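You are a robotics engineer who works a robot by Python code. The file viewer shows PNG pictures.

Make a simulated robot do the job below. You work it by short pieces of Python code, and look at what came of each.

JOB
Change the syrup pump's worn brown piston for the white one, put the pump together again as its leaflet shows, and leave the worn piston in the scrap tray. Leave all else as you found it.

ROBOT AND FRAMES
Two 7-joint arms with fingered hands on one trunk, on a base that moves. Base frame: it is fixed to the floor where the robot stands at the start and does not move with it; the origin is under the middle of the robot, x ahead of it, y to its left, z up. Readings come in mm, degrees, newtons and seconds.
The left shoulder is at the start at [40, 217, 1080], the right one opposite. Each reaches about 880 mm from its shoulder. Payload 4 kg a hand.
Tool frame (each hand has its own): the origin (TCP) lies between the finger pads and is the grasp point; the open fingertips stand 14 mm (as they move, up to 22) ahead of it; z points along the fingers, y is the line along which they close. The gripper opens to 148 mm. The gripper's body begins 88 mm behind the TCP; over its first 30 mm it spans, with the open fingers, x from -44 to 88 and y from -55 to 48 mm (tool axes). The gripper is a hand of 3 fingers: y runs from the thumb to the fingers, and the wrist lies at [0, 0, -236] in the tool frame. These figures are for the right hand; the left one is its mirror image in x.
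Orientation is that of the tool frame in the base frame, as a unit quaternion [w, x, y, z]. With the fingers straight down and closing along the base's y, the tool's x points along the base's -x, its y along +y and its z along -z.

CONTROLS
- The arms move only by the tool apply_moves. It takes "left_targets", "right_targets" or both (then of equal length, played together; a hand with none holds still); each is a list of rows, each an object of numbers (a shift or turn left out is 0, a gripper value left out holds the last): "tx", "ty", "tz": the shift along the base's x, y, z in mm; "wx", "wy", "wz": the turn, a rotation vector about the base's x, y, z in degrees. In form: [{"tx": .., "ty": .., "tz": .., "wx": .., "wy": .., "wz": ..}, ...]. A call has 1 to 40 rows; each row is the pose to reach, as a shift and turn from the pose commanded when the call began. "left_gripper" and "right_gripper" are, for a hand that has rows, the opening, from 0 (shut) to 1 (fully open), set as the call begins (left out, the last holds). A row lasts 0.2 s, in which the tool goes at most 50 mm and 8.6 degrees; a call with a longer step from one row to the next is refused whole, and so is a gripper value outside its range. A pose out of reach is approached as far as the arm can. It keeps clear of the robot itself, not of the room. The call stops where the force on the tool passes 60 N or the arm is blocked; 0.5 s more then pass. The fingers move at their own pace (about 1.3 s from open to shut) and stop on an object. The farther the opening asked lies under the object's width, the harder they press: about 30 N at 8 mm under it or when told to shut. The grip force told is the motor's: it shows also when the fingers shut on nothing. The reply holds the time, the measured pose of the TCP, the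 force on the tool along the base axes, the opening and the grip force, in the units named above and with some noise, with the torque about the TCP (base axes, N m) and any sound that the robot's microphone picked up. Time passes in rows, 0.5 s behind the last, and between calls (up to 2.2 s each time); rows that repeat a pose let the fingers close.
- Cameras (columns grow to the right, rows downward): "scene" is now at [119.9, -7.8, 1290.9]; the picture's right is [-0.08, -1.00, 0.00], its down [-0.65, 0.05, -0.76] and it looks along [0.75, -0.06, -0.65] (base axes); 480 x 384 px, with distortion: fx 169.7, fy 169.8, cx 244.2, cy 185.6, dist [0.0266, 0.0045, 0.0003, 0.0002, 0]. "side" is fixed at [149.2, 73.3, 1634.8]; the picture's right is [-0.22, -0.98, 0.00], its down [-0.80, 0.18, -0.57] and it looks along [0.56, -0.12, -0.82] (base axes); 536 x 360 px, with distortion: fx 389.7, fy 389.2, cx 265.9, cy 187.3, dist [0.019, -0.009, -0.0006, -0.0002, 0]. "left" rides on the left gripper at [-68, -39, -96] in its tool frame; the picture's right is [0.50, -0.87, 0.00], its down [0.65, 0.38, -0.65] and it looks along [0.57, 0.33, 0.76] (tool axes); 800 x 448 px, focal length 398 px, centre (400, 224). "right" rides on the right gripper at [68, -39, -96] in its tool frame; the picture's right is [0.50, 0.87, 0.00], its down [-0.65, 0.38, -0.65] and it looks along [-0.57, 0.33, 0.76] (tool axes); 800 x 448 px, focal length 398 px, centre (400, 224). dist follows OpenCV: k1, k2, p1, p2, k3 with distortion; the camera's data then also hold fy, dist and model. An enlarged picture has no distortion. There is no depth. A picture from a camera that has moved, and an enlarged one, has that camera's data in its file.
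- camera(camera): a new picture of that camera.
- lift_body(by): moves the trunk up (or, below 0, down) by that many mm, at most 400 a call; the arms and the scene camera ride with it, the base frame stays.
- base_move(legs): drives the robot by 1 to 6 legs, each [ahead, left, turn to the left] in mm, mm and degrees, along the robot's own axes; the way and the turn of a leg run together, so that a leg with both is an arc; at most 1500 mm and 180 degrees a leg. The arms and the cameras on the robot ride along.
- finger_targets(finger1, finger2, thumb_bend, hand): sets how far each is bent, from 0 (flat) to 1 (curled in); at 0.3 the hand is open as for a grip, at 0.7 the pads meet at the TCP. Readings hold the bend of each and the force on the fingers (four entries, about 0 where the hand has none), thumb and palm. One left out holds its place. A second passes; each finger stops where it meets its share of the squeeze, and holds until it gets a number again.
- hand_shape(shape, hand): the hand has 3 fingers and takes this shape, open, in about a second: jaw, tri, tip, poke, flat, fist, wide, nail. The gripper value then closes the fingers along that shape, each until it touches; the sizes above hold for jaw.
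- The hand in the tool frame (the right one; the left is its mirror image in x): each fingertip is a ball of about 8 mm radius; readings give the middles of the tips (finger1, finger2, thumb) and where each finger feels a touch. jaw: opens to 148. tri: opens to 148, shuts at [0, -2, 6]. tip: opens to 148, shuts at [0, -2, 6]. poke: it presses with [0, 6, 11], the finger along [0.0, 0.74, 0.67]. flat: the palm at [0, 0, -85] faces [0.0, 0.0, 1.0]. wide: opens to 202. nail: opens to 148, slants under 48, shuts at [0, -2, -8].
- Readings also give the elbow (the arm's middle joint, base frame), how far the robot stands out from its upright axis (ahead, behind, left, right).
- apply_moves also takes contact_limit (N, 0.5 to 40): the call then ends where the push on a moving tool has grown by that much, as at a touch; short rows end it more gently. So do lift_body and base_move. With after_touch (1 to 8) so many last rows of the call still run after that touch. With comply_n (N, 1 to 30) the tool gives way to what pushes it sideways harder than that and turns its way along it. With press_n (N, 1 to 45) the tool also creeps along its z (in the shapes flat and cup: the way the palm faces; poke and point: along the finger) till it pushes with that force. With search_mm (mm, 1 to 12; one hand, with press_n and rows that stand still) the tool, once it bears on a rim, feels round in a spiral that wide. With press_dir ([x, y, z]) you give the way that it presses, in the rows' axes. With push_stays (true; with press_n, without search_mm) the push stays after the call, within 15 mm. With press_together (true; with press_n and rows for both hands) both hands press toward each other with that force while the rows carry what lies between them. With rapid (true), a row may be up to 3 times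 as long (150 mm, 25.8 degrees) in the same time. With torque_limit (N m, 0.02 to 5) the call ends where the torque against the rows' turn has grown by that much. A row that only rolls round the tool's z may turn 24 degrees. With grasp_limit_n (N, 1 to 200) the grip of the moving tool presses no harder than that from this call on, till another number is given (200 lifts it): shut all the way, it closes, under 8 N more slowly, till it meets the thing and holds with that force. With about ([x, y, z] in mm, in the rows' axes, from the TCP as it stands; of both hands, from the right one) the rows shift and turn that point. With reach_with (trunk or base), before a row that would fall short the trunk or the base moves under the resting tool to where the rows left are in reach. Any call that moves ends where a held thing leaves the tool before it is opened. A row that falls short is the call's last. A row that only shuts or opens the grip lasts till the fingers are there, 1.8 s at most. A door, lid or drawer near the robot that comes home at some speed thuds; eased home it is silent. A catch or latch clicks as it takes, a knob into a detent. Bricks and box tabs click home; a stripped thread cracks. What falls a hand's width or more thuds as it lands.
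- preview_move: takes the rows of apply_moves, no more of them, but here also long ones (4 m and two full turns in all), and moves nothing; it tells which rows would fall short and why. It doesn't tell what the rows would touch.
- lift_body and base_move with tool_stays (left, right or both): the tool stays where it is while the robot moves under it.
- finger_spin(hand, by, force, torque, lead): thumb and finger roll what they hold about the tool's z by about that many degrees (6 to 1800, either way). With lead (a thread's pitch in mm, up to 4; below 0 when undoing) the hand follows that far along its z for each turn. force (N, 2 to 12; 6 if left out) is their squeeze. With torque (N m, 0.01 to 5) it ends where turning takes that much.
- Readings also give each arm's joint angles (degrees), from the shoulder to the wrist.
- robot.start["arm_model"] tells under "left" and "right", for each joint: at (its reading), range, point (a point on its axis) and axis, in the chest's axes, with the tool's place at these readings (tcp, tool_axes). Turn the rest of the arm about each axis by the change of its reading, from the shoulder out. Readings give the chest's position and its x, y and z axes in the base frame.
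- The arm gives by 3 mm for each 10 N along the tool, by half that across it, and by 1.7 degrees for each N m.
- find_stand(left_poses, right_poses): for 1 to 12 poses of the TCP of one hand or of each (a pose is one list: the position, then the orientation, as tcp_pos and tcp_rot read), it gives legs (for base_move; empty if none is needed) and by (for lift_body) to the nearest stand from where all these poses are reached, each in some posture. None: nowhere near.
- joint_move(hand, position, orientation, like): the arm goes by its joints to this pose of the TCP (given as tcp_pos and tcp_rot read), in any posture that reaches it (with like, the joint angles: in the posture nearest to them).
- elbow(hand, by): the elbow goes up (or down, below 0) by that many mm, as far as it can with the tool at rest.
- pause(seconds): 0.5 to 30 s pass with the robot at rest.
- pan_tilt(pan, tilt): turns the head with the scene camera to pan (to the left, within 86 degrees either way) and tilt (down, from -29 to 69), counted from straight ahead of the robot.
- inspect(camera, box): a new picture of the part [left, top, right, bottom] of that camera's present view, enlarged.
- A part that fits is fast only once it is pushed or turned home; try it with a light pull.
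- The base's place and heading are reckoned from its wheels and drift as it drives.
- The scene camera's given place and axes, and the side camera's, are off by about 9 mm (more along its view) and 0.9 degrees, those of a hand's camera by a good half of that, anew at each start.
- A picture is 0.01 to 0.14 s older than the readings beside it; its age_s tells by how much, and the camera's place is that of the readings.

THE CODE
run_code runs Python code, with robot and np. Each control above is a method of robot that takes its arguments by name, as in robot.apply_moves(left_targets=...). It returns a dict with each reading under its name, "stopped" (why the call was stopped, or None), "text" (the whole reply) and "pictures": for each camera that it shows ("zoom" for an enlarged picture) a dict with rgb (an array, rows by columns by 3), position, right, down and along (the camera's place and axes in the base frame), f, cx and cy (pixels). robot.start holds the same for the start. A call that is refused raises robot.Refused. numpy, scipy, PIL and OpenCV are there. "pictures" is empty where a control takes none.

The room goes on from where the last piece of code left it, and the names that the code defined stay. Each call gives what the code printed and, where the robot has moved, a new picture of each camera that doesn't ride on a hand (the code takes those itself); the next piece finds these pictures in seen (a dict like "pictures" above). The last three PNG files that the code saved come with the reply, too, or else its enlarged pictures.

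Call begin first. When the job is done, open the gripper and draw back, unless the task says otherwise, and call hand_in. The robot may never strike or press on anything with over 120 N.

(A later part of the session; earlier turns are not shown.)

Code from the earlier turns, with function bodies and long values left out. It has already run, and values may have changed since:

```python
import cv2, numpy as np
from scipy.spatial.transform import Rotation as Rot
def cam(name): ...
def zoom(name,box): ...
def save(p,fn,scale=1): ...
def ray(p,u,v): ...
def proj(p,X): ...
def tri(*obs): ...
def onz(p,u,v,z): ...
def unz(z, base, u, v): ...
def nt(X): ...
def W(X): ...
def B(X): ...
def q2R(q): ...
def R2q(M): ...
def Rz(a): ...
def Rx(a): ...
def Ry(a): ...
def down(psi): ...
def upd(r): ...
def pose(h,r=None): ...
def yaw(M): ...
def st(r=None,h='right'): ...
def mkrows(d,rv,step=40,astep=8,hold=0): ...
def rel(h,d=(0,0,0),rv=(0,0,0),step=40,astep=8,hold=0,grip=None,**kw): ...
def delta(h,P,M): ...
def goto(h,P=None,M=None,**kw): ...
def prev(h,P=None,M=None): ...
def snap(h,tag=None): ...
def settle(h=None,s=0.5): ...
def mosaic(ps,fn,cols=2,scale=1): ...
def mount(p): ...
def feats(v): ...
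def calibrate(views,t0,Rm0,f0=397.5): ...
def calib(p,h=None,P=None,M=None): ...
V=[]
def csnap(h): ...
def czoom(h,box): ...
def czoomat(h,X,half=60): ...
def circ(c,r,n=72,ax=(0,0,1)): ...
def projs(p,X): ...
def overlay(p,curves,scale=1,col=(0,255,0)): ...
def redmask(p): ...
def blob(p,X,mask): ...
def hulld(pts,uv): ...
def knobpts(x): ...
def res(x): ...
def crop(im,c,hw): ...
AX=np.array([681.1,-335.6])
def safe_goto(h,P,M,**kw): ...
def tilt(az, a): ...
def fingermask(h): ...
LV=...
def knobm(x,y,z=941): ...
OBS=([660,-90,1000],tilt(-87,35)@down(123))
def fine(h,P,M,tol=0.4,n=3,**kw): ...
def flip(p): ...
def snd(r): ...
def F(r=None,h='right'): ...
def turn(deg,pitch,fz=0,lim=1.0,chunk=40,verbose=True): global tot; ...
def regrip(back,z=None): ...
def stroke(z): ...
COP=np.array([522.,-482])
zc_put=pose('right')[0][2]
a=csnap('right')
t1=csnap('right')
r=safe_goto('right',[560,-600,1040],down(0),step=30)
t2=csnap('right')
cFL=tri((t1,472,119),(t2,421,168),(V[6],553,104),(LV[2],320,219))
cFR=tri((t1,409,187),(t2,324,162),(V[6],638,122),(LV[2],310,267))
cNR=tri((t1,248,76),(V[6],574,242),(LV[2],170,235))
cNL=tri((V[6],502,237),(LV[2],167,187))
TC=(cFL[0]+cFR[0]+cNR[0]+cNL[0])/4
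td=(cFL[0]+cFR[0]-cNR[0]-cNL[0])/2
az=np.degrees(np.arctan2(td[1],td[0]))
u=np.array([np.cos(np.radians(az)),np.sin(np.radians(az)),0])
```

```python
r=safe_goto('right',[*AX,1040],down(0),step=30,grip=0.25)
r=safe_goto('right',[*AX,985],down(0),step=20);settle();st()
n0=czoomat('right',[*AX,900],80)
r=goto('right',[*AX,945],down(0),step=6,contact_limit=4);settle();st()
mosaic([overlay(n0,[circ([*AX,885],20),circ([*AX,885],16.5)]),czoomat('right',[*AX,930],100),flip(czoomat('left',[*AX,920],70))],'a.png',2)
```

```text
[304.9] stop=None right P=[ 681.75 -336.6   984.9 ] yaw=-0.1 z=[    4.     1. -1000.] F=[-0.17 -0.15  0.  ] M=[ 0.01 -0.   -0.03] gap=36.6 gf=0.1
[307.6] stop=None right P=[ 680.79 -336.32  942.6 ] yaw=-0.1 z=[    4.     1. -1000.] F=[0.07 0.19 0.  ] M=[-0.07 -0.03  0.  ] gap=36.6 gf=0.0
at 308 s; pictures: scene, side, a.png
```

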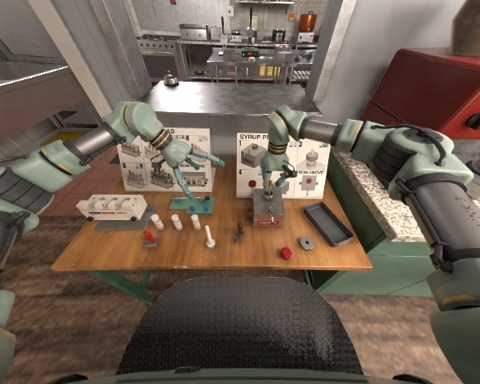

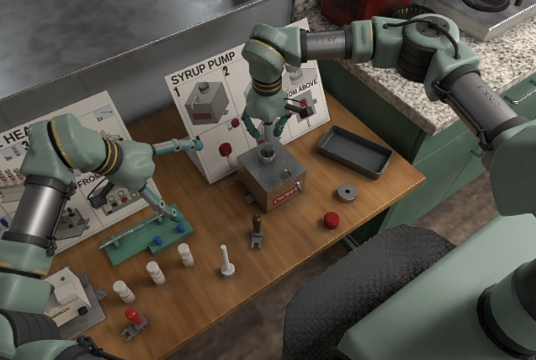

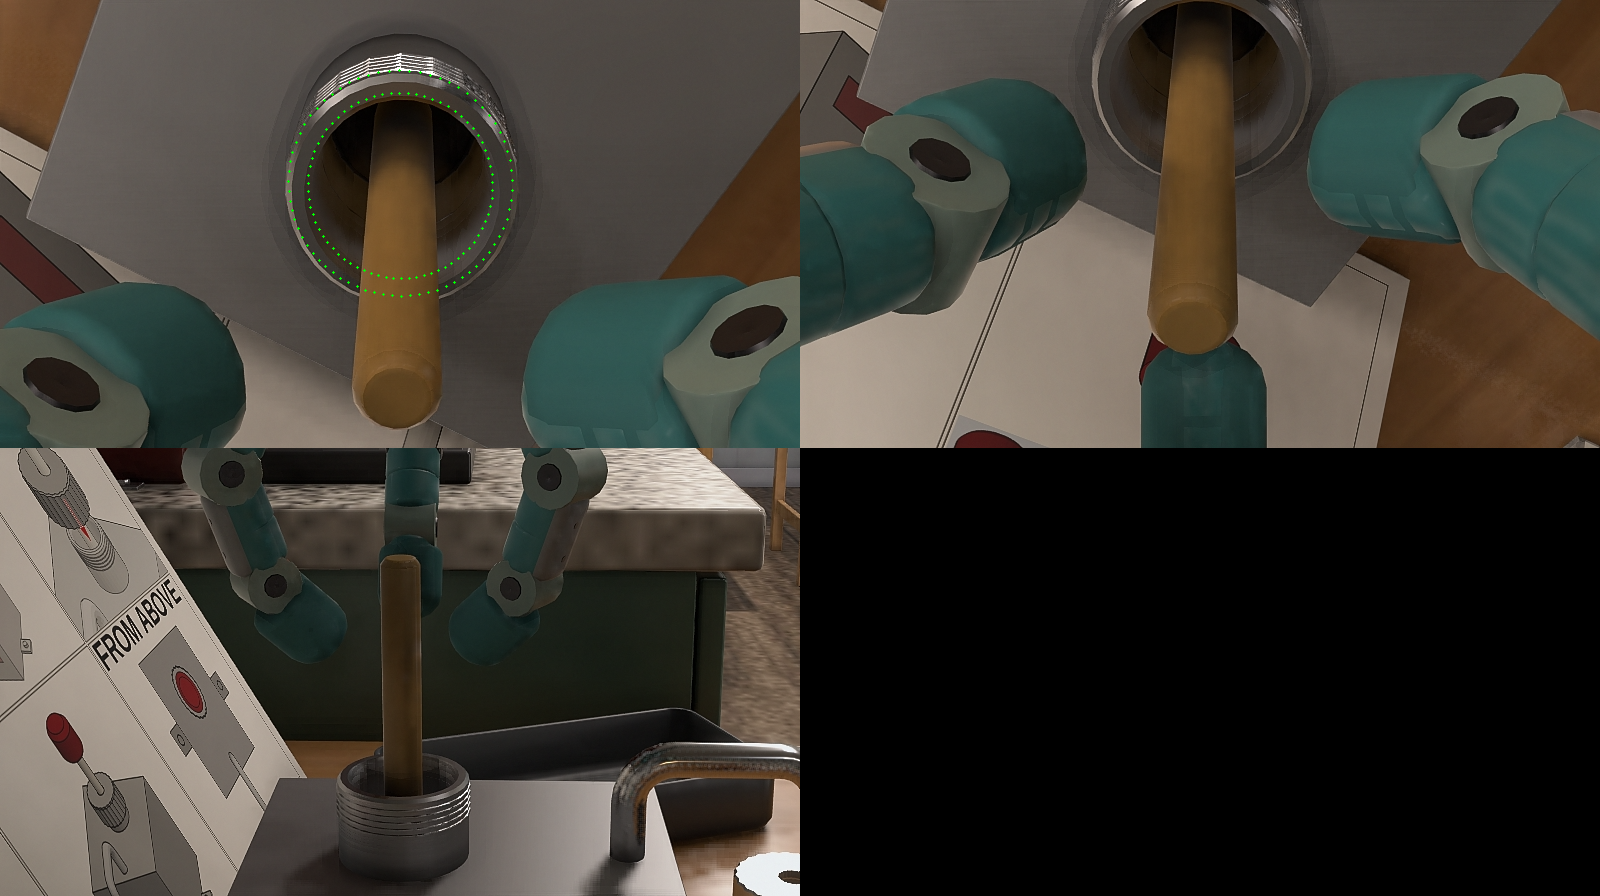

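```python
r=rel('right',grip=0.0,hold=3,grasp_limit_n=25); st(); print(r['right_fingertips'],r['right_finger forces'])
ims=[]
for dz in (5,15,20,20,20,20):
    f=F();c=np.clip(f[:2]*0.12,-.7,.7)*(np.abs(f[:2])>1.5)
    r=rel('right',(c[0],c[1],dz),step=3,contact_limit=12); st(); snd(r)
    ims.append(flip(czoomat('left',[*AX,950],100)))
    if r['stopped']: break
mosaic(ims[-3:]+[csnap('right')],'a.png',2)
```

```text
[309.7] stop=None right P=[ 680.73 -336.19  942.5 ] yaw=-0.1 z=[    4.     1. -1000.] F=[-0.56  0.22 -0.9 ] M=[ 0.    0.   -0.01] gap=8.2 gf=25.0
[[8.3, 4.2, 5.0], [-10.6, 5.8, 4.4], [0.2, -8.6, 5.3]] [20.7, 22.5, 0.0, 0.0, 21.1, 0.0]
[310.6] stop=None right P=[ 681.63 -333.96  949.6 ] yaw=-0.1 z=[    4.     1. -1000.] F=[ 0.63 -0.04 -0.4 ] M=[ 0.01 -0.    0.01] gap=8.2 gf=24.2
[312.2] stop=None right P=[ 681.72 -335.08  964.  ] yaw=-0.1 z=[    4.     1. -1000.] F=[ 0.63 -0.04 -0.6 ] M=[-0.04  0.01 -0.02] gap=8.2 gf=25.3
[314.0] stop=None right P=[ 680.4  -334.33  983.3 ] yaw=-0.1 z=[    4.     1. -1000.] F=[ 0.39  0.7  -0.7 ] M=[ 0.01 -0.04  0.01] gap=8.1 gf=24.4
[315.8] stop=None right P=[ 680.38 -335.18 1003.6 ] yaw=-0.1 z=[    4.     1. -1000.] F=[0.41 0.48 0.1 ] M=[ 0.01 -0.   -0.01] gap=7.8 gf=25.0
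[317.6] stop=None right P=[ 681.46 -335.19 1022.9 ] yaw=-0.1 z=[    4.     1. -1000.] F=[-0.02  0.76 -0.1 ] M=[ 0.04 -0.01 -0.02] gap=8.2 gf=25.1
[319.6] stop=None right P=[ 682.01 -335.41 1044.4 ] yaw=-0.1 z=[    2.     2. -1000.] F=[-0.39  0.37 -0.9 ] M=[-0.    0.04  0.  ] gap=6.9 gf=25.0
at 320 s; pictures: scene, side, a.png
```

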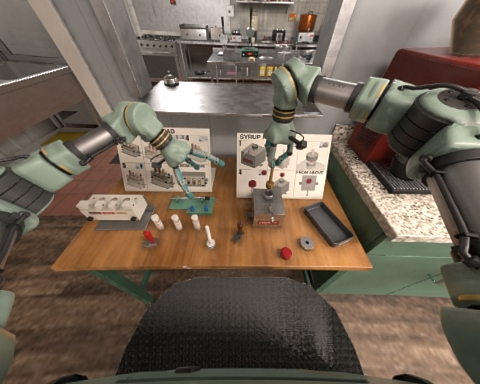

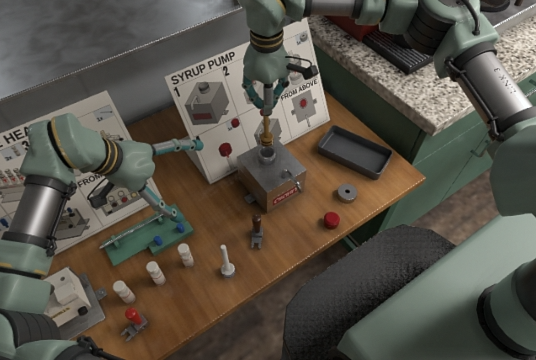

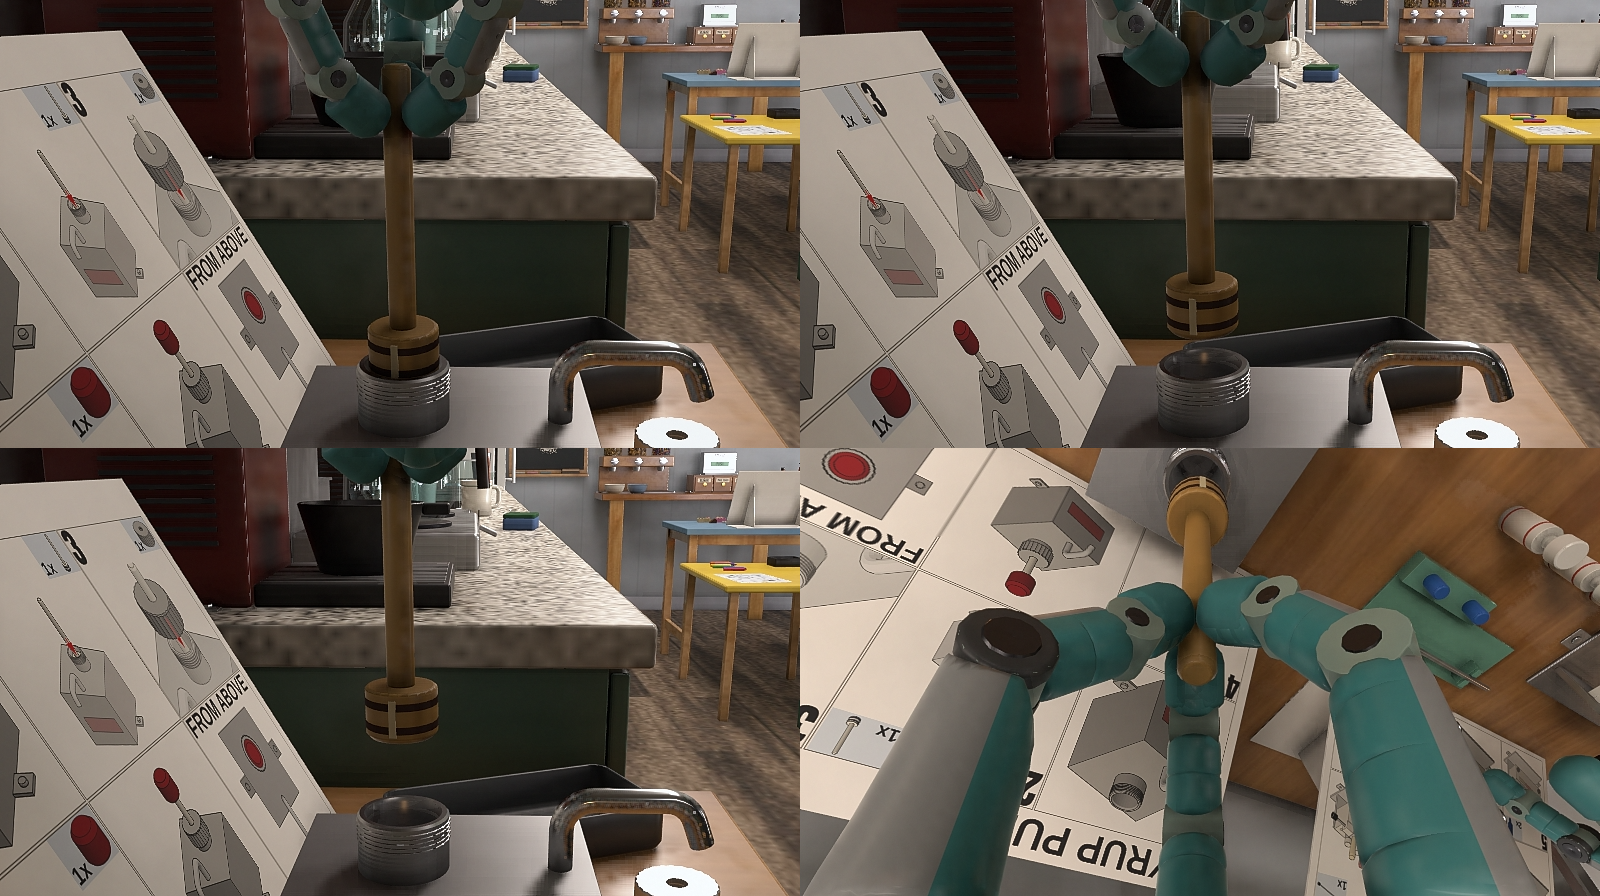

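```python
r=safe_goto('right',[620,-560,1045],down(0),step=20);st();print(r['right_joint angles'])
TCc=np.array([614.,-586,0]);ut=np.array([0.927,0.375,0]);vt=np.array([-0.375,0.927,0])
def laypose(az,ang,psi,hz,uu=58,vv=-4):
    M=tilt(az,ang)@down(psi); head=TCc+ut*uu+vt*vv+[0,0,hz]; return head-M[:,2]*122,M
def campos(P,M): return P+M@np.array([75,-43,-100.])
for az,ang,psi in [(15,58,165),(15,58,130),(15,50,165),(15,58,-15),(15,58,-45),(15,50,-30),(15,58,15)]:
    P,M=laypose(az,ang,psi,790)
    P0,M0=pose('right')
    rows=mkrows(np.zeros(3),np.array([0,0,psi]),astep=10)
    d,rv=delta('right',P,M)
    # second leg
    Mi=down(psi);N=12
    rv2=Rot.from_matrix(M@Mi.T).as_rotvec()
    for i in range(1,N+1):
        Mk=Rot.from_rotvec(rv2*i/N).as_matrix()@Mi
        w=B(Rot.from_matrix(Mk@M0.T).as_rotvec(degrees=True));dd=B(d*i/N)
        rows.append(dict(tx=dd[0],ty=dd[1],tz=dd[2],wx=w[0],wy=w[1],wz=w[2]))
    print(az,ang,psi,P,'cam',campos(P,M),'wrist',P-236*M[:,2],robot.preview_move(right_targets=rows)['text'].split('\n')[0])
```

```text
[323.5] stop=None right P=[ 619.66 -559.14 1044.7 ] yaw=-0.1 z=[   -3.    -6. -1000.] F=[ 1.17 -0.04 -1.1 ] M=[ 0.02 -0.03  0.01] gap=7.5 gf=25.0
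[109.1, 51.1, -101.9, 91.6, -115.8, 113.6, 92.0]
15 58 165 [ 569.33 -594.74  854.65] cam [ 531.73 -605.08  980.96] wrist [ 376.01 -646.54  979.71] right hand would fall short: row 28 (row 28: joint 5 at its end (1 is at the shoulder); short by 15.0 mm and 4.0 degrees; another posture of the arm reaches the last pose; with reach_with the robot looks for a place from which the rows are in reach)
15 58 130 [ 569.33 -594.74  854.65] cam [ 536.48 -655.1   967.57] wrist [ 376.01 -646.54  979.71] right hand would fall short: row 24 (row 24: joint 5 at its end (1 is at the shoulder); short by 15.0 mm and 4.0 degrees; another posture of the arm reaches the last pose; with reach_with the robot looks for a place from which the rows are in reach)
15 50 165 [ 578.99 -592.15  868.42] cam [ 558.74 -597.84  998.92] wrist [ 404.37 -638.94 1020.12] right hand would fall short: row 29 (row 29: joint 5 at its end (1 is at the shoulder); short by 5.0 mm and 1.0 degrees; another posture of the arm reaches the last pose; with reach_with the robot looks for a place from which the rows are in reach)
15 58 -15 [ 569.33 -594.74  854.65] cam [ 443.1  -628.29  834.33] wrist [ 376.01 -646.54  979.71] every row is in reach
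15 58 -45 [ 569.33 -594.74  854.65] cam [ 437.91 -584.96  844.26] wrist [ 376.01 -646.54  979.71] every row is in reach
15 50 -30 [ 578.99 -592.15  868.42] cam [ 447.34 -604.    868.78] wrist [ 404.37 -638.94 1020.12] every row is in reach
15 58 15 [ 569.33 -594.74  854.65] cam [ 460.15 -668.51  844.04] wrist [ 376.01 -646.54  979.71] every row is in reach
at 323 s; pictures: scene, side
```

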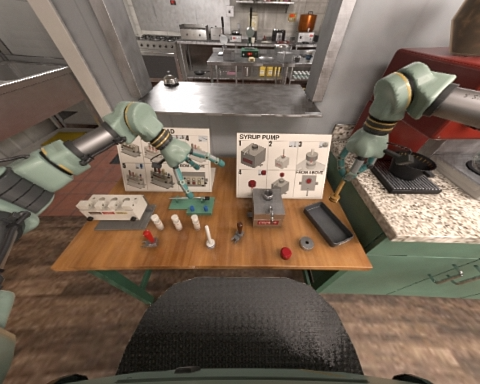

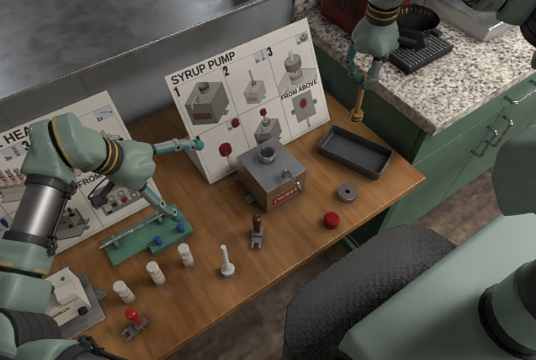

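```python
P,M=laypose(15,30,-25,900)
r=safe_goto('right',P,M,step=15,astep=5);st();print(r['right_joint angles'],W(r['right_elbow']))
P,M=laypose(15,58,-25,850)
r=safe_goto('right',P,M,step=15,astep=4,contact_limit=8);settle();st();print(r['right_joint angles'],W(r['right_elbow']))
a=csnap('right')
zz=zoom('side',[290,90,450,230])
mosaic([overlay(a,[np.array([cFL[0],cFR[0]]),circ(P+122*M[:,2],16,ax=M[:,2])]),zz],'a.png',2)
```

```text
[325.7] stop=None right P=[ 609.94 -584.01 1004.9 ] yaw=-28.8 z=[ 484.  137. -865.] F=[-0.37 -0.39 -1.4 ] M=[0.   0.01 0.02] gap=7.5 gf=25.2
[91.5, 73.6, -86.9, 118.1, -125.6, 79.7, 139.0] [ 270.06 -785.89 1190.3 ]
[332.4] stop=None right P=[ 568.49 -594.77  915.8 ] yaw=-42.9 z=[ 821.  213. -530.] F=[ 0.07  0.19 -0.1 ] M=[-0.02  0.03  0.01] gap=7.7 gf=25.0
[-12.3, 49.2, 13.1, 129.4, -150.3, 63.8, 122.0] [ 119.48 -727.21  955.2 ]
at 332 s; pictures: scene, side, a.png
```

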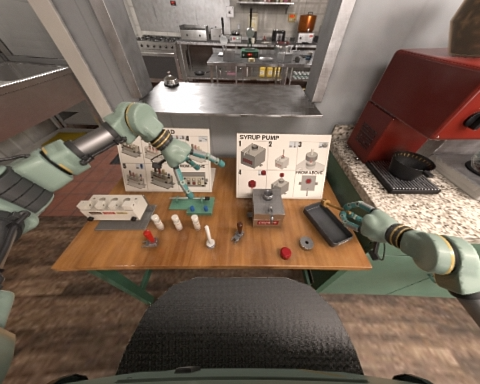

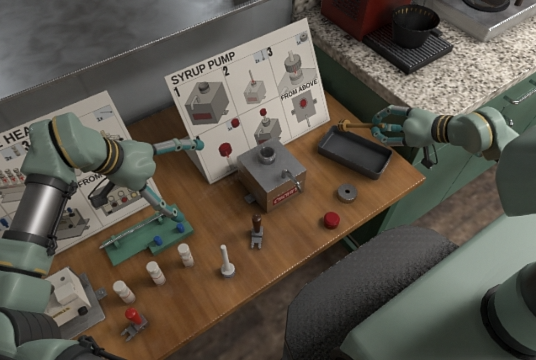

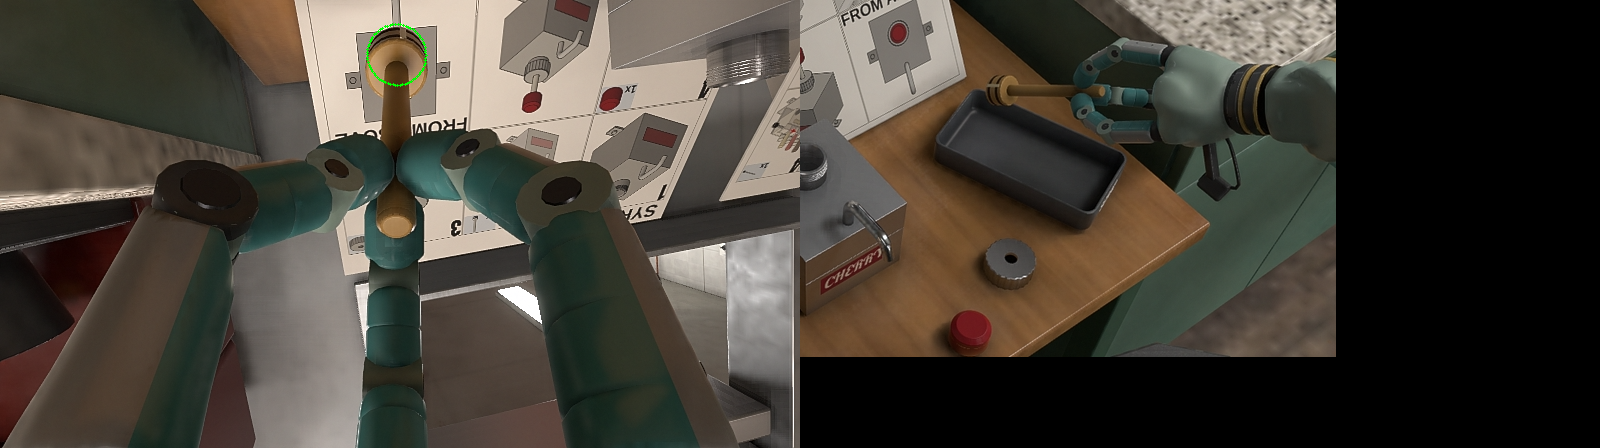

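```python
r=rel('right',(0,0,-50),step=8,contact_limit=3);st();snd(r)
if not r['stopped']:
    r=rel('right',(0,0,-32),step=1.2,contact_limit=1.5);st();snd(r)
print(W(r['right_elbow']),campos(*pose('right')))
a=csnap('right')
zz=zoom('side',[290,110,450,240]);zs=zoom('scene',[290,180,400,270])
mosaic([a,zz,zs],'a.png',2)
```

```text
[335.0] stop=None right P=[ 568.12 -594.08  865.4 ] yaw=-42.7 z=[ 820.  214. -530.] F=[ 0.26  0.11 -1.4 ] M=[-0.03  0.04  0.02] gap=7.7 gf=24.3
[341.0] stop=None right P=[ 567.95 -594.77  833.9 ] yaw=-43.1 z=[ 822.  211. -529.] F=[0.06 0.41 0.  ] M=[ 0.01 -0.03 -0.02] gap=7.2 gf=17.8
[ 103.6  -691.24  919.4 ] [ 438.43 -612.76  814.56]
at 341 s; pictures: scene, side, a.png
```

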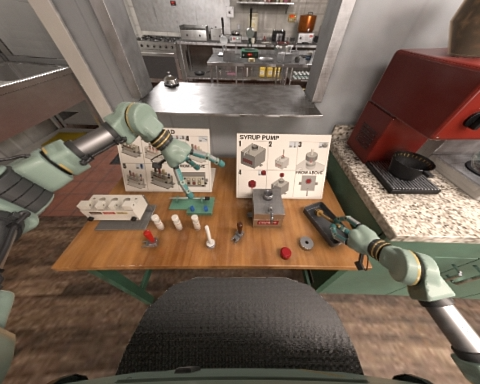

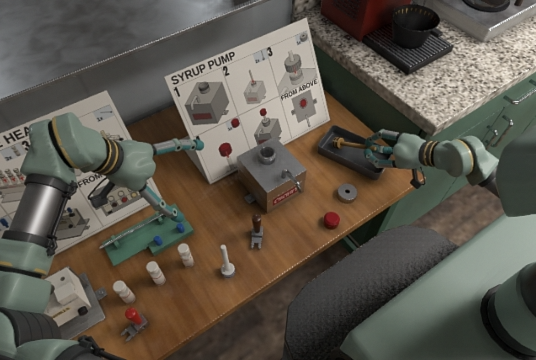

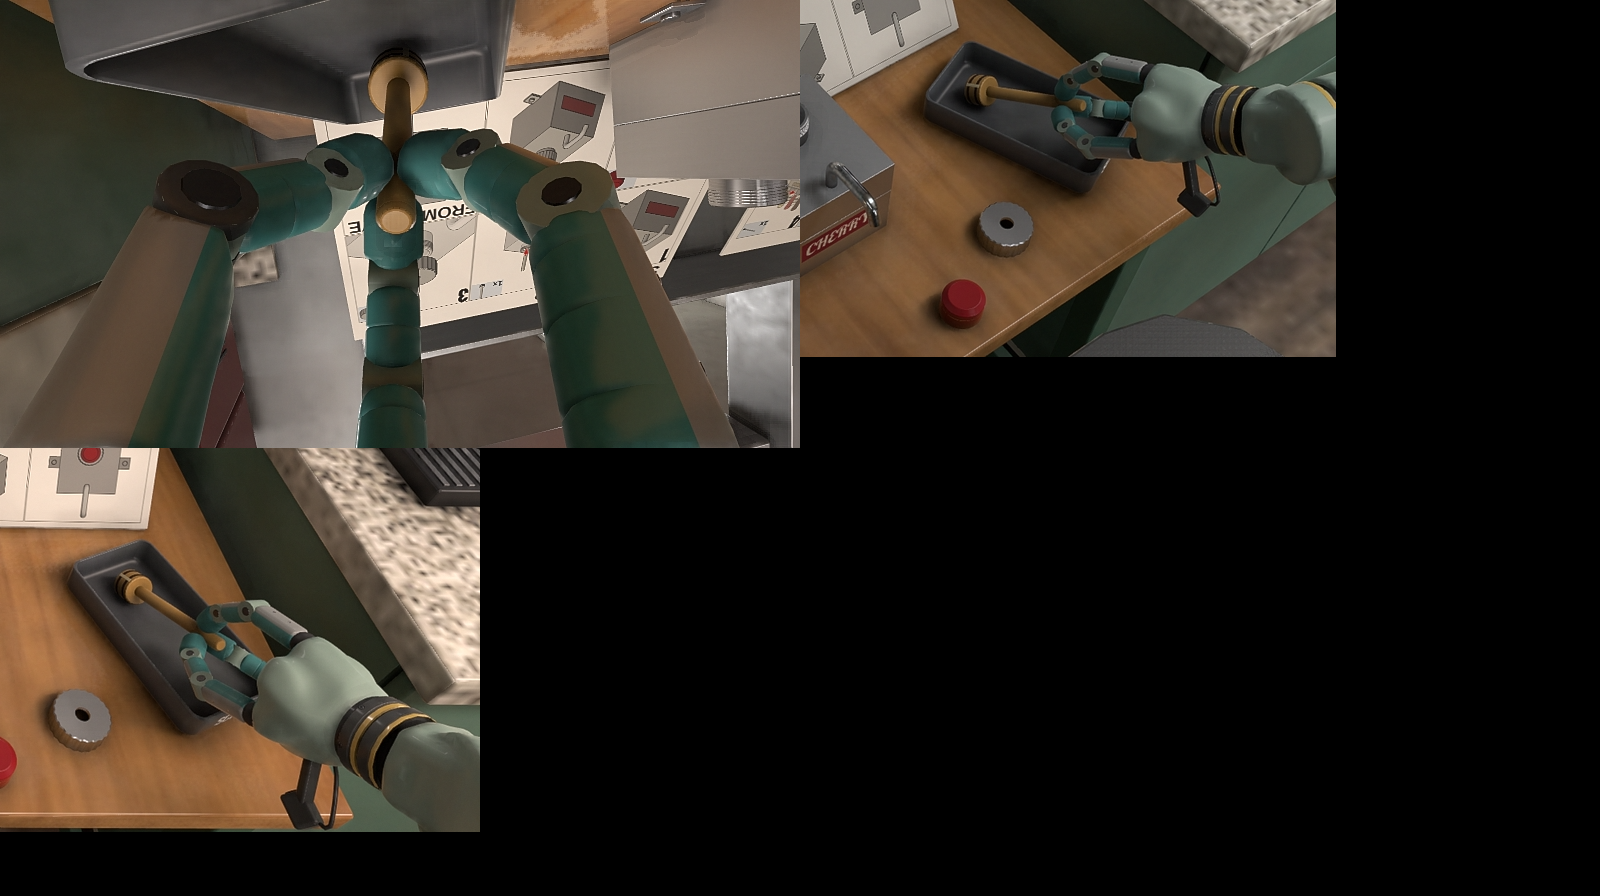

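```python
r=rel('right',(0,0,-7),step=1,contact_limit=2);st();snd(r)
for g in (0.10,0.14,0.18,0.22,0.28):
    r=rel('right',grip=g,hold=1);st();snd(r)
r=settle(s=1.5);snd(r)
a=csnap('right')
zz=zoom('side',[290,110,450,240]);zs=zoom('scene',[290,180,400,270])
mosaic([a,zz,zs],'a.png',2)
```

```text
[343.0] stop=None right P=[ 567.88 -595.49  827.6 ] yaw=-42.9 z=[ 822.  212. -529.] F=[-0.04 -0.09  0.1 ] M=[ 0.02 -0.06 -0.02] gap=8.4 gf=18.1
[344.5] stop=None right P=[ 567.93 -595.62  827.6 ] yaw=-42.9 z=[ 821.  211. -530.] F=[0.3 0.2 0.1] M=[ 0.01 -0.02  0.  ] gap=14.3 gf=0.0
[345.3] stop=None right P=[ 567.93 -595.62  827.6 ] yaw=-42.9 z=[ 821.  211. -530.] F=[-0.07 -0.19 -0.3 ] M=[ 0.01 -0.    0.02] gap=21.1 gf=0.1
[346.1] stop=None right P=[ 567.93 -595.62  827.6 ] yaw=-42.9 z=[ 821.  211. -530.] F=[ 0.95 -0.06 -0.6 ] M=[ 0.03 -0.    0.05] gap=27.3 gf=0.0
[346.9] stop=None right P=[ 567.93 -595.62  827.6 ] yaw=-42.9 z=[ 821.  211. -530.] F=[ 0.37 -0.15 -0.2 ] M=[ 0.01 -0.01 -0.03] gap=33.2 gf=0.1
[347.7] stop=None right P=[ 567.93 -595.62  827.6 ] yaw=-42.9 z=[ 821.  211. -530.] F=[ 0.69 -0.17  0.4 ] M=[ 0.01 -0.03  0.  ] gap=42.2 gf=0.1
at 349 s; pictures: scene, side, a.png
```

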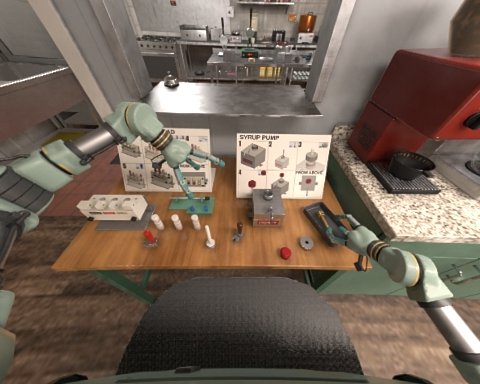

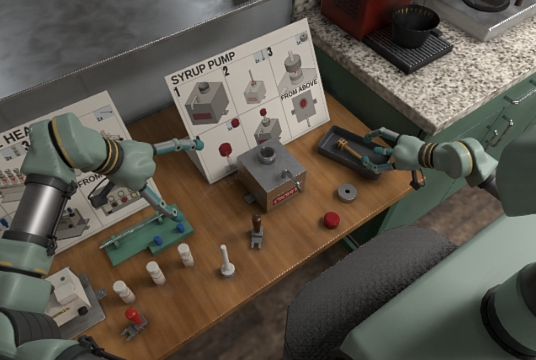

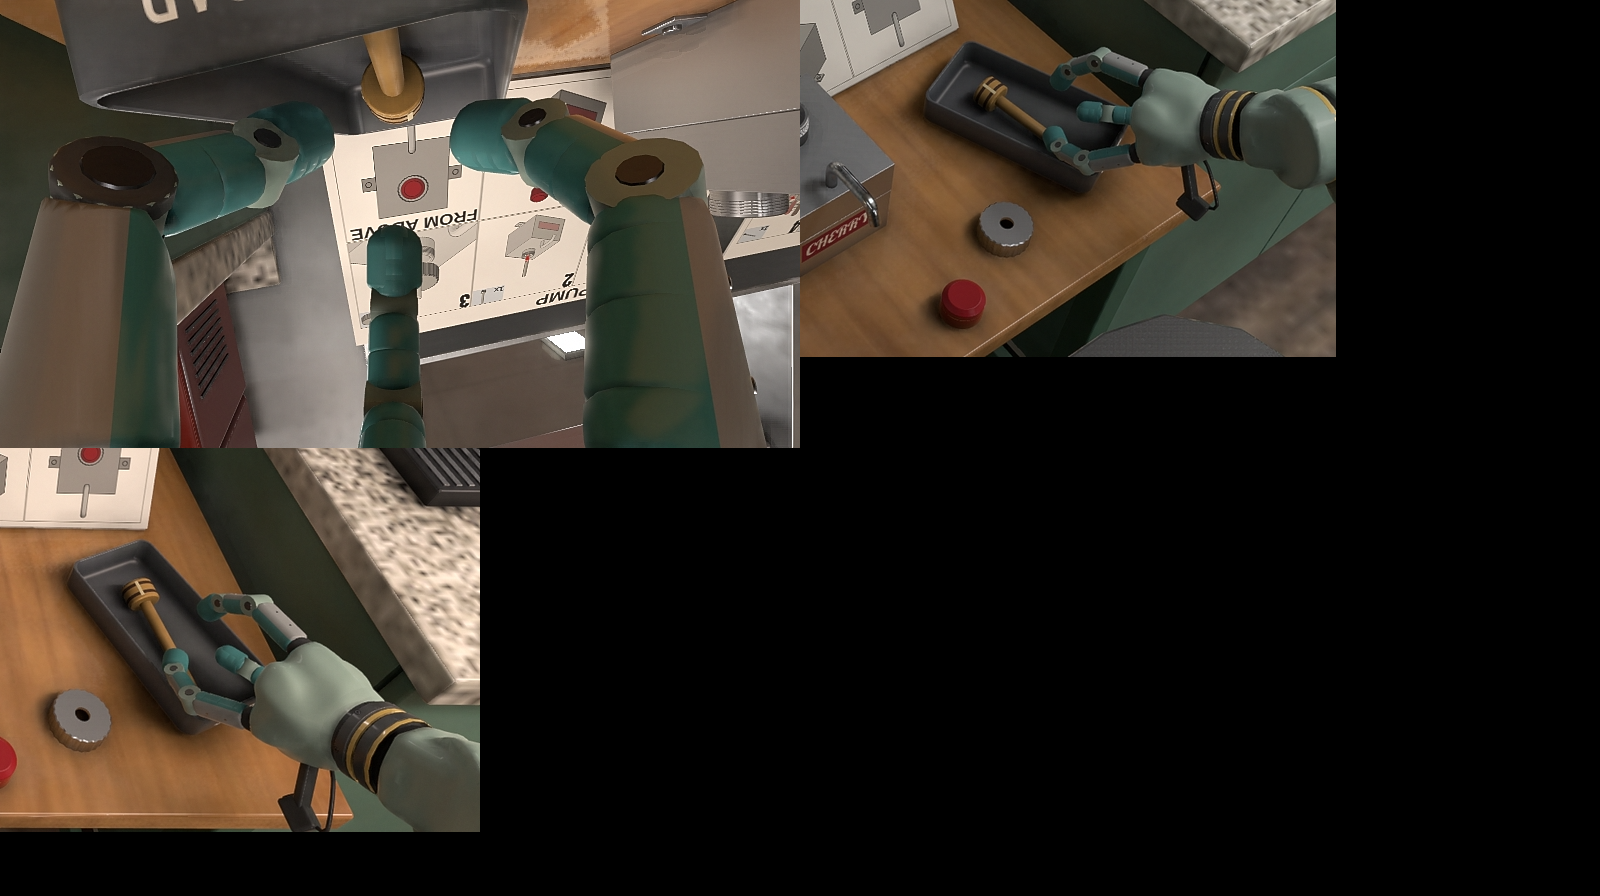

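```python
r=rel('right',(0,0,90),step=15,contact_limit=8);st()
P,M=laypose(15,30,-25,900)
r=safe_goto('right',P,M,step=15,astep=4,contact_limit=10);st();print(r['right_joint angles'],W(r['right_elbow']))
r=safe_goto('right',[600,-520,1045],down(0),step=15,astep=4,contact_limit=10);st();print(r['right_joint angles'],W(r['right_elbow']))
zz=zoom('side',[290,110,450,240]);zs=zoom('scene',[290,180,400,270])
mosaic([zz,zs],'a.png',2)
```

```text
[353.3] stop=None right P=[ 568.64 -594.94  916.5 ] yaw=-42.9 z=[ 821.  213. -530.] F=[-0.24  0.21 -0.1 ] M=[-0.01  0.   -0.01] gap=42.2 gf=0.0
[357.8] stop=None right P=[ 608.9  -583.92 1006.6 ] yaw=-29.3 z=[ 482.  129. -867.] F=[-0.37  0.15 -0.1 ] M=[-0.02 -0.02  0.  ] gap=42.2 gf=0.0
[46.4, 61.5, -26.5, 118.1, -148.1, 112.5, 117.8] [ 295.88 -758.57 1079.5 ]
[361.3] stop=None right P=[ 601.18 -518.67 1044.4 ] yaw=-0.3 z=[   -2.     2. -1000.] F=[-1.26  0.08  0.2 ] M=[-0.01 -0.01 -0.02] gap=42.2 gf=0.1
[89.1, 48.8, -71.5, 98.5, -140.0, 137.3, 87.8] [ 404.58 -705.21 1197.8 ]
at 361 s; pictures: scene, side, a.png
```

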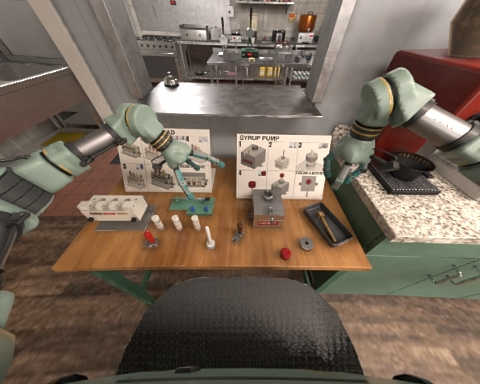

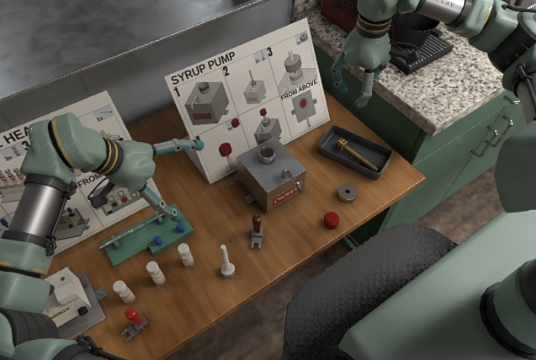

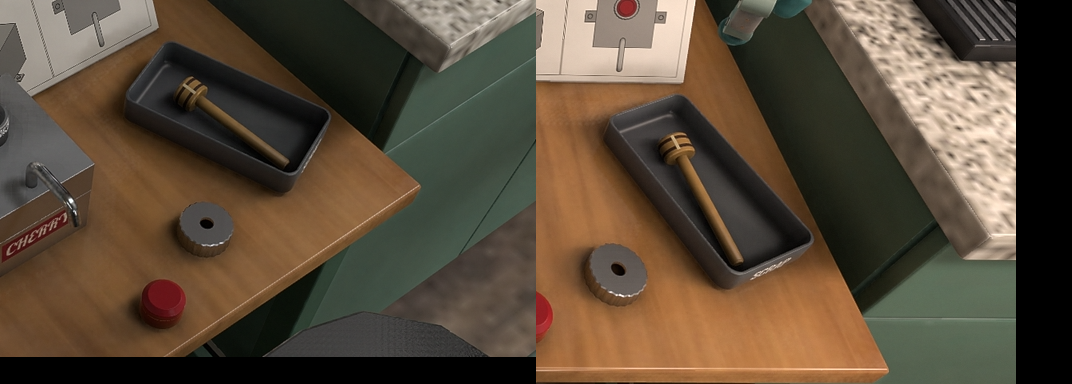

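```python
r=safe_goto('left',[660,70,1080],OBS[1],step=25);st(h='left')
r=safe_goto('right',[690,-330,1020],tilt(210,12)@down(0),step=30,grip=0.6);settle()
print(campos(*pose('right')))
r=safe_goto('right',[720,-312,1020],tilt(210,12)@down(0),step=30);settle();print(campos(*pose('right')))
bore=czoomat('right',[*AX,870],50)
WP=np.array([518.3,-108.8])
r=safe_goto('right',[560,-220,1020],down(20),step=30,grip=0.4);settle();w1=czoomat('right',[*WP,830],110)
r=safe_goto('right',[470,-150,980],down(0),step=30);settle();w2=czoomat('right',[*WP,830],130);st();print(r['right_joint angles'],W(r['right_elbow']))
def pist(x,y,z0,L=134): return [circ([x,y,z0],16),circ([x,y,z0+22],16),circ([x,y,z0+22],6,36),circ([x,y,z0+L-1.5],6,36)]
mosaic([bore,overlay(w1,pist(*WP,761)),overlay(w2,pist(*WP,761))],'a.png',2)
```

```text
[364.0] stop=None left P=[ 659.31   68.08 1081.4 ] yaw=128.1 z=[  31. -572. -820.] F=[-0.59  0.13 -0.5 ] M=[-0.05 -0.01  0.05] gap=147.6 gf=0.1
[ 636.23 -362.34 1134.  ]
[ 666.43 -342.85 1135.7 ]
[373.7] stop=None right P=[ 469.5  -148.92  981.  ] yaw=0.3 z=[    0.     0. -1000.] F=[-0.78  0.21  0.5 ] M=[-0.03  0.   -0.01] gap=57.9 gf=0.1
[82.6, 0.4, -76.8, 106.9, -142.1, 132.1, 146.3] [ 506.42 -419.78 1149.4 ]
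at 374 s; pictures: scene, side, a.png
```

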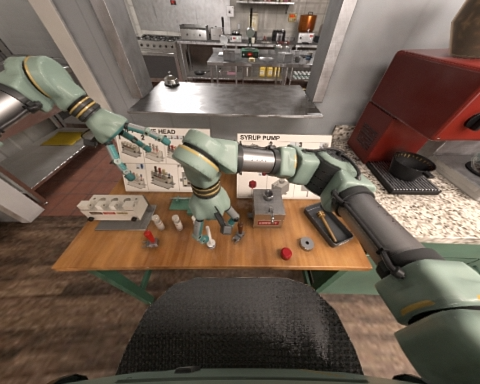

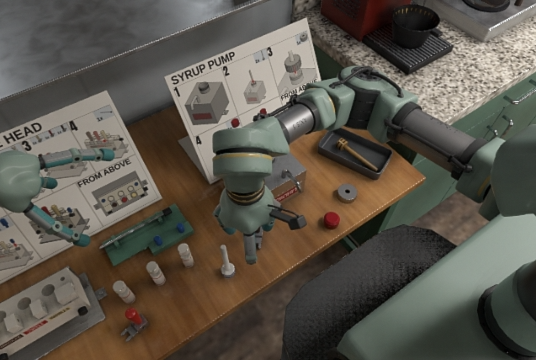

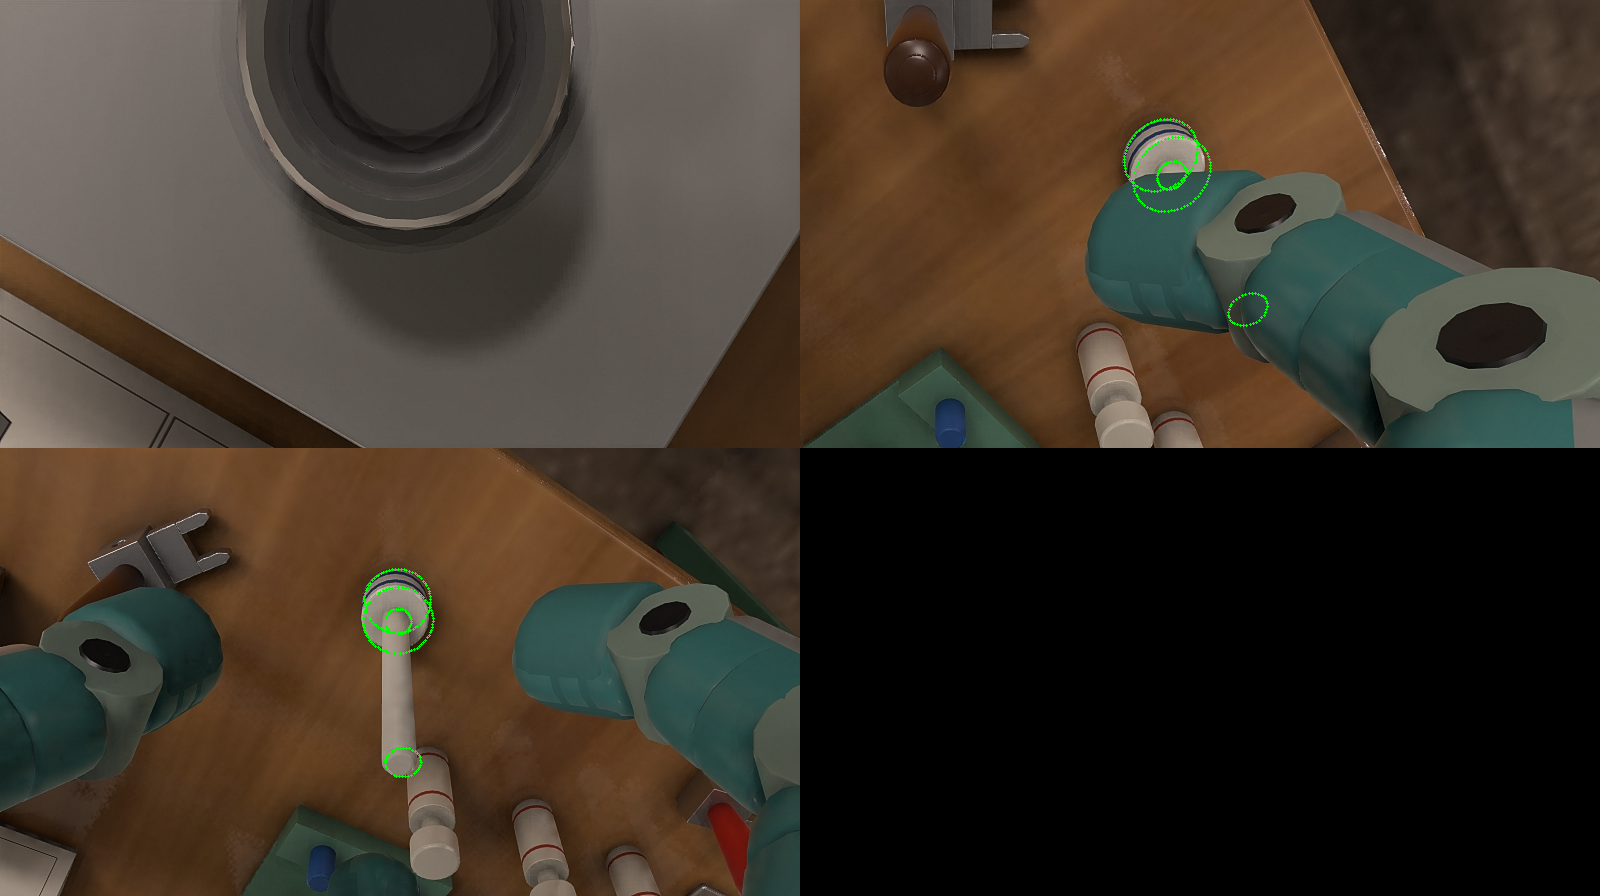

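```python
WP=np.array([518.4,-109.3])
r=safe_goto('right',[*WP,940],down(0),step=20,grip=0.27);settle();st()
r=goto('right',[*WP,883],down(0),step=6,contact_limit=3);settle();st()
w3=czoomat('right',[*WP,850],120)
P,M=pose('right')
save(overlay(w3,pist(P[0],P[1],761),2),'a.png')
```

```text
[375.6] stop=None right P=[ 517.44 -108.22  939.  ] yaw=0.3 z=[    0.     0. -1000.] F=[ 0.02  0.32 -0.4 ] M=[ 0.01 -0.    0.03] gap=39.4 gf=0.1
[378.7] stop=None right P=[ 518.92 -110.43  883.  ] yaw=-0.3 z=[   -2.     0. -1000.] F=[ 0.91 -1.23 -0.8 ] M=[-0.04 -0.01  0.  ] gap=39.4 gf=0.0
at 379 s; pictures: scene, side, a.png
```

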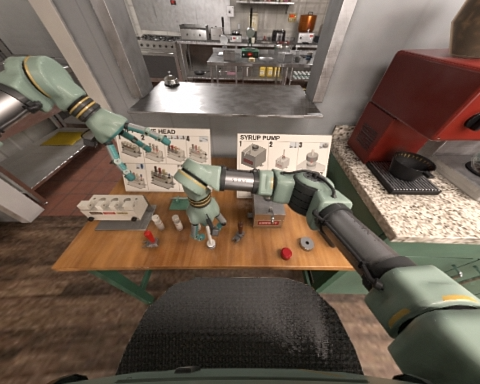

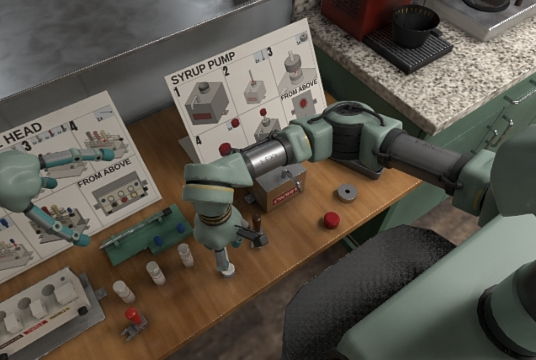

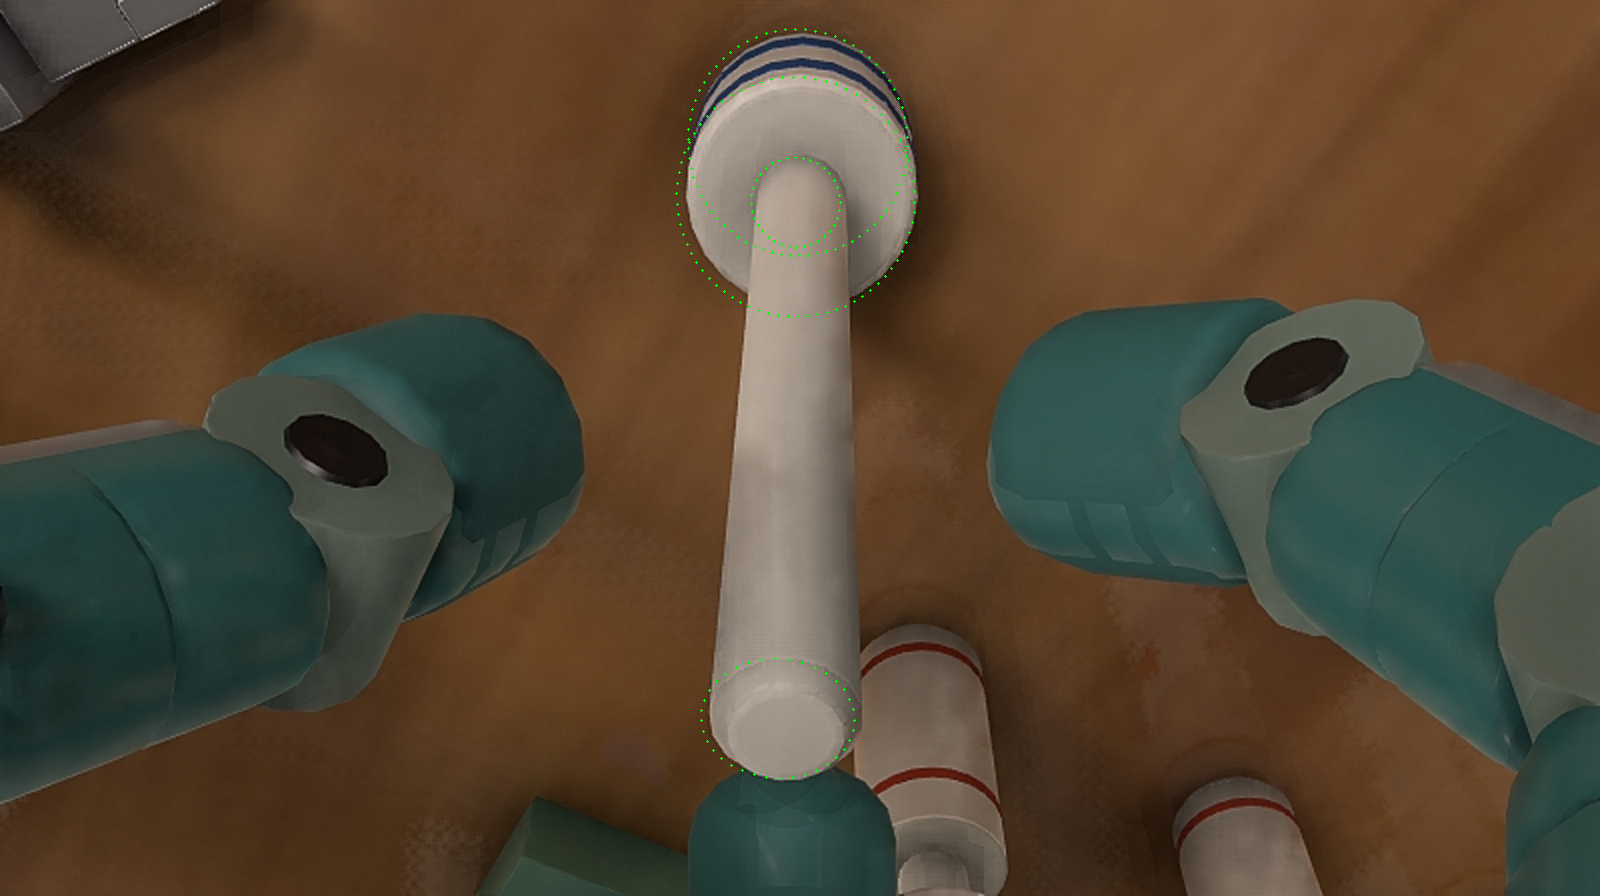

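```python
r=rel('right',grip=0.0,hold=10,grasp_limit_n=5); st()
r=rel('right',grip=0.0,hold=4,grasp_limit_n=22); st(); print(r['right_fingertips'],r['right_finger forces'])
r=rel('right',(0,0,20),step=4);r=rel('right',(0,0,30),step=10);settle();st()
P,M=pose('right')
w4=czoomat('right',P+[0,0,-33],120)
save(overlay(w4,pist(P[0],P[1],P[2]-122),2),'a.png')
```

```text
[382.0] stop=None right P=[ 518.92 -110.43  883.  ] yaw=-0.3 z=[   -2.     0. -1000.] F=[-0.71 -0.68 -0.1 ] M=[0.   0.01 0.  ] gap=9.8 gf=3.3
[383.1] stop=None right P=[ 518.86 -110.3   883.  ] yaw=-0.3 z=[   -2.     0. -1000.] F=[ 0.96 -0.28  0.2 ] M=[-0.02 -0.01  0.01] gap=8.5 gf=15.6
[[12.3, 6.0, 5.3], [-8.3, 3.5, 4.5], [0.4, -9.5, 4.5]] [13.9, 12.8, 0.1, 0.0, 13.1, 0.0]
[386.3] stop=None right P=[ 519.36 -110.93  933.9 ] yaw=-0.3 z=[   -2.     0. -1000.] F=[-0.09  0.04 -0.3 ] M=[ 0.01 -0.    0.  ] gap=8.5 gf=15.1
at 386 s; pictures: scene, side, a.png
```

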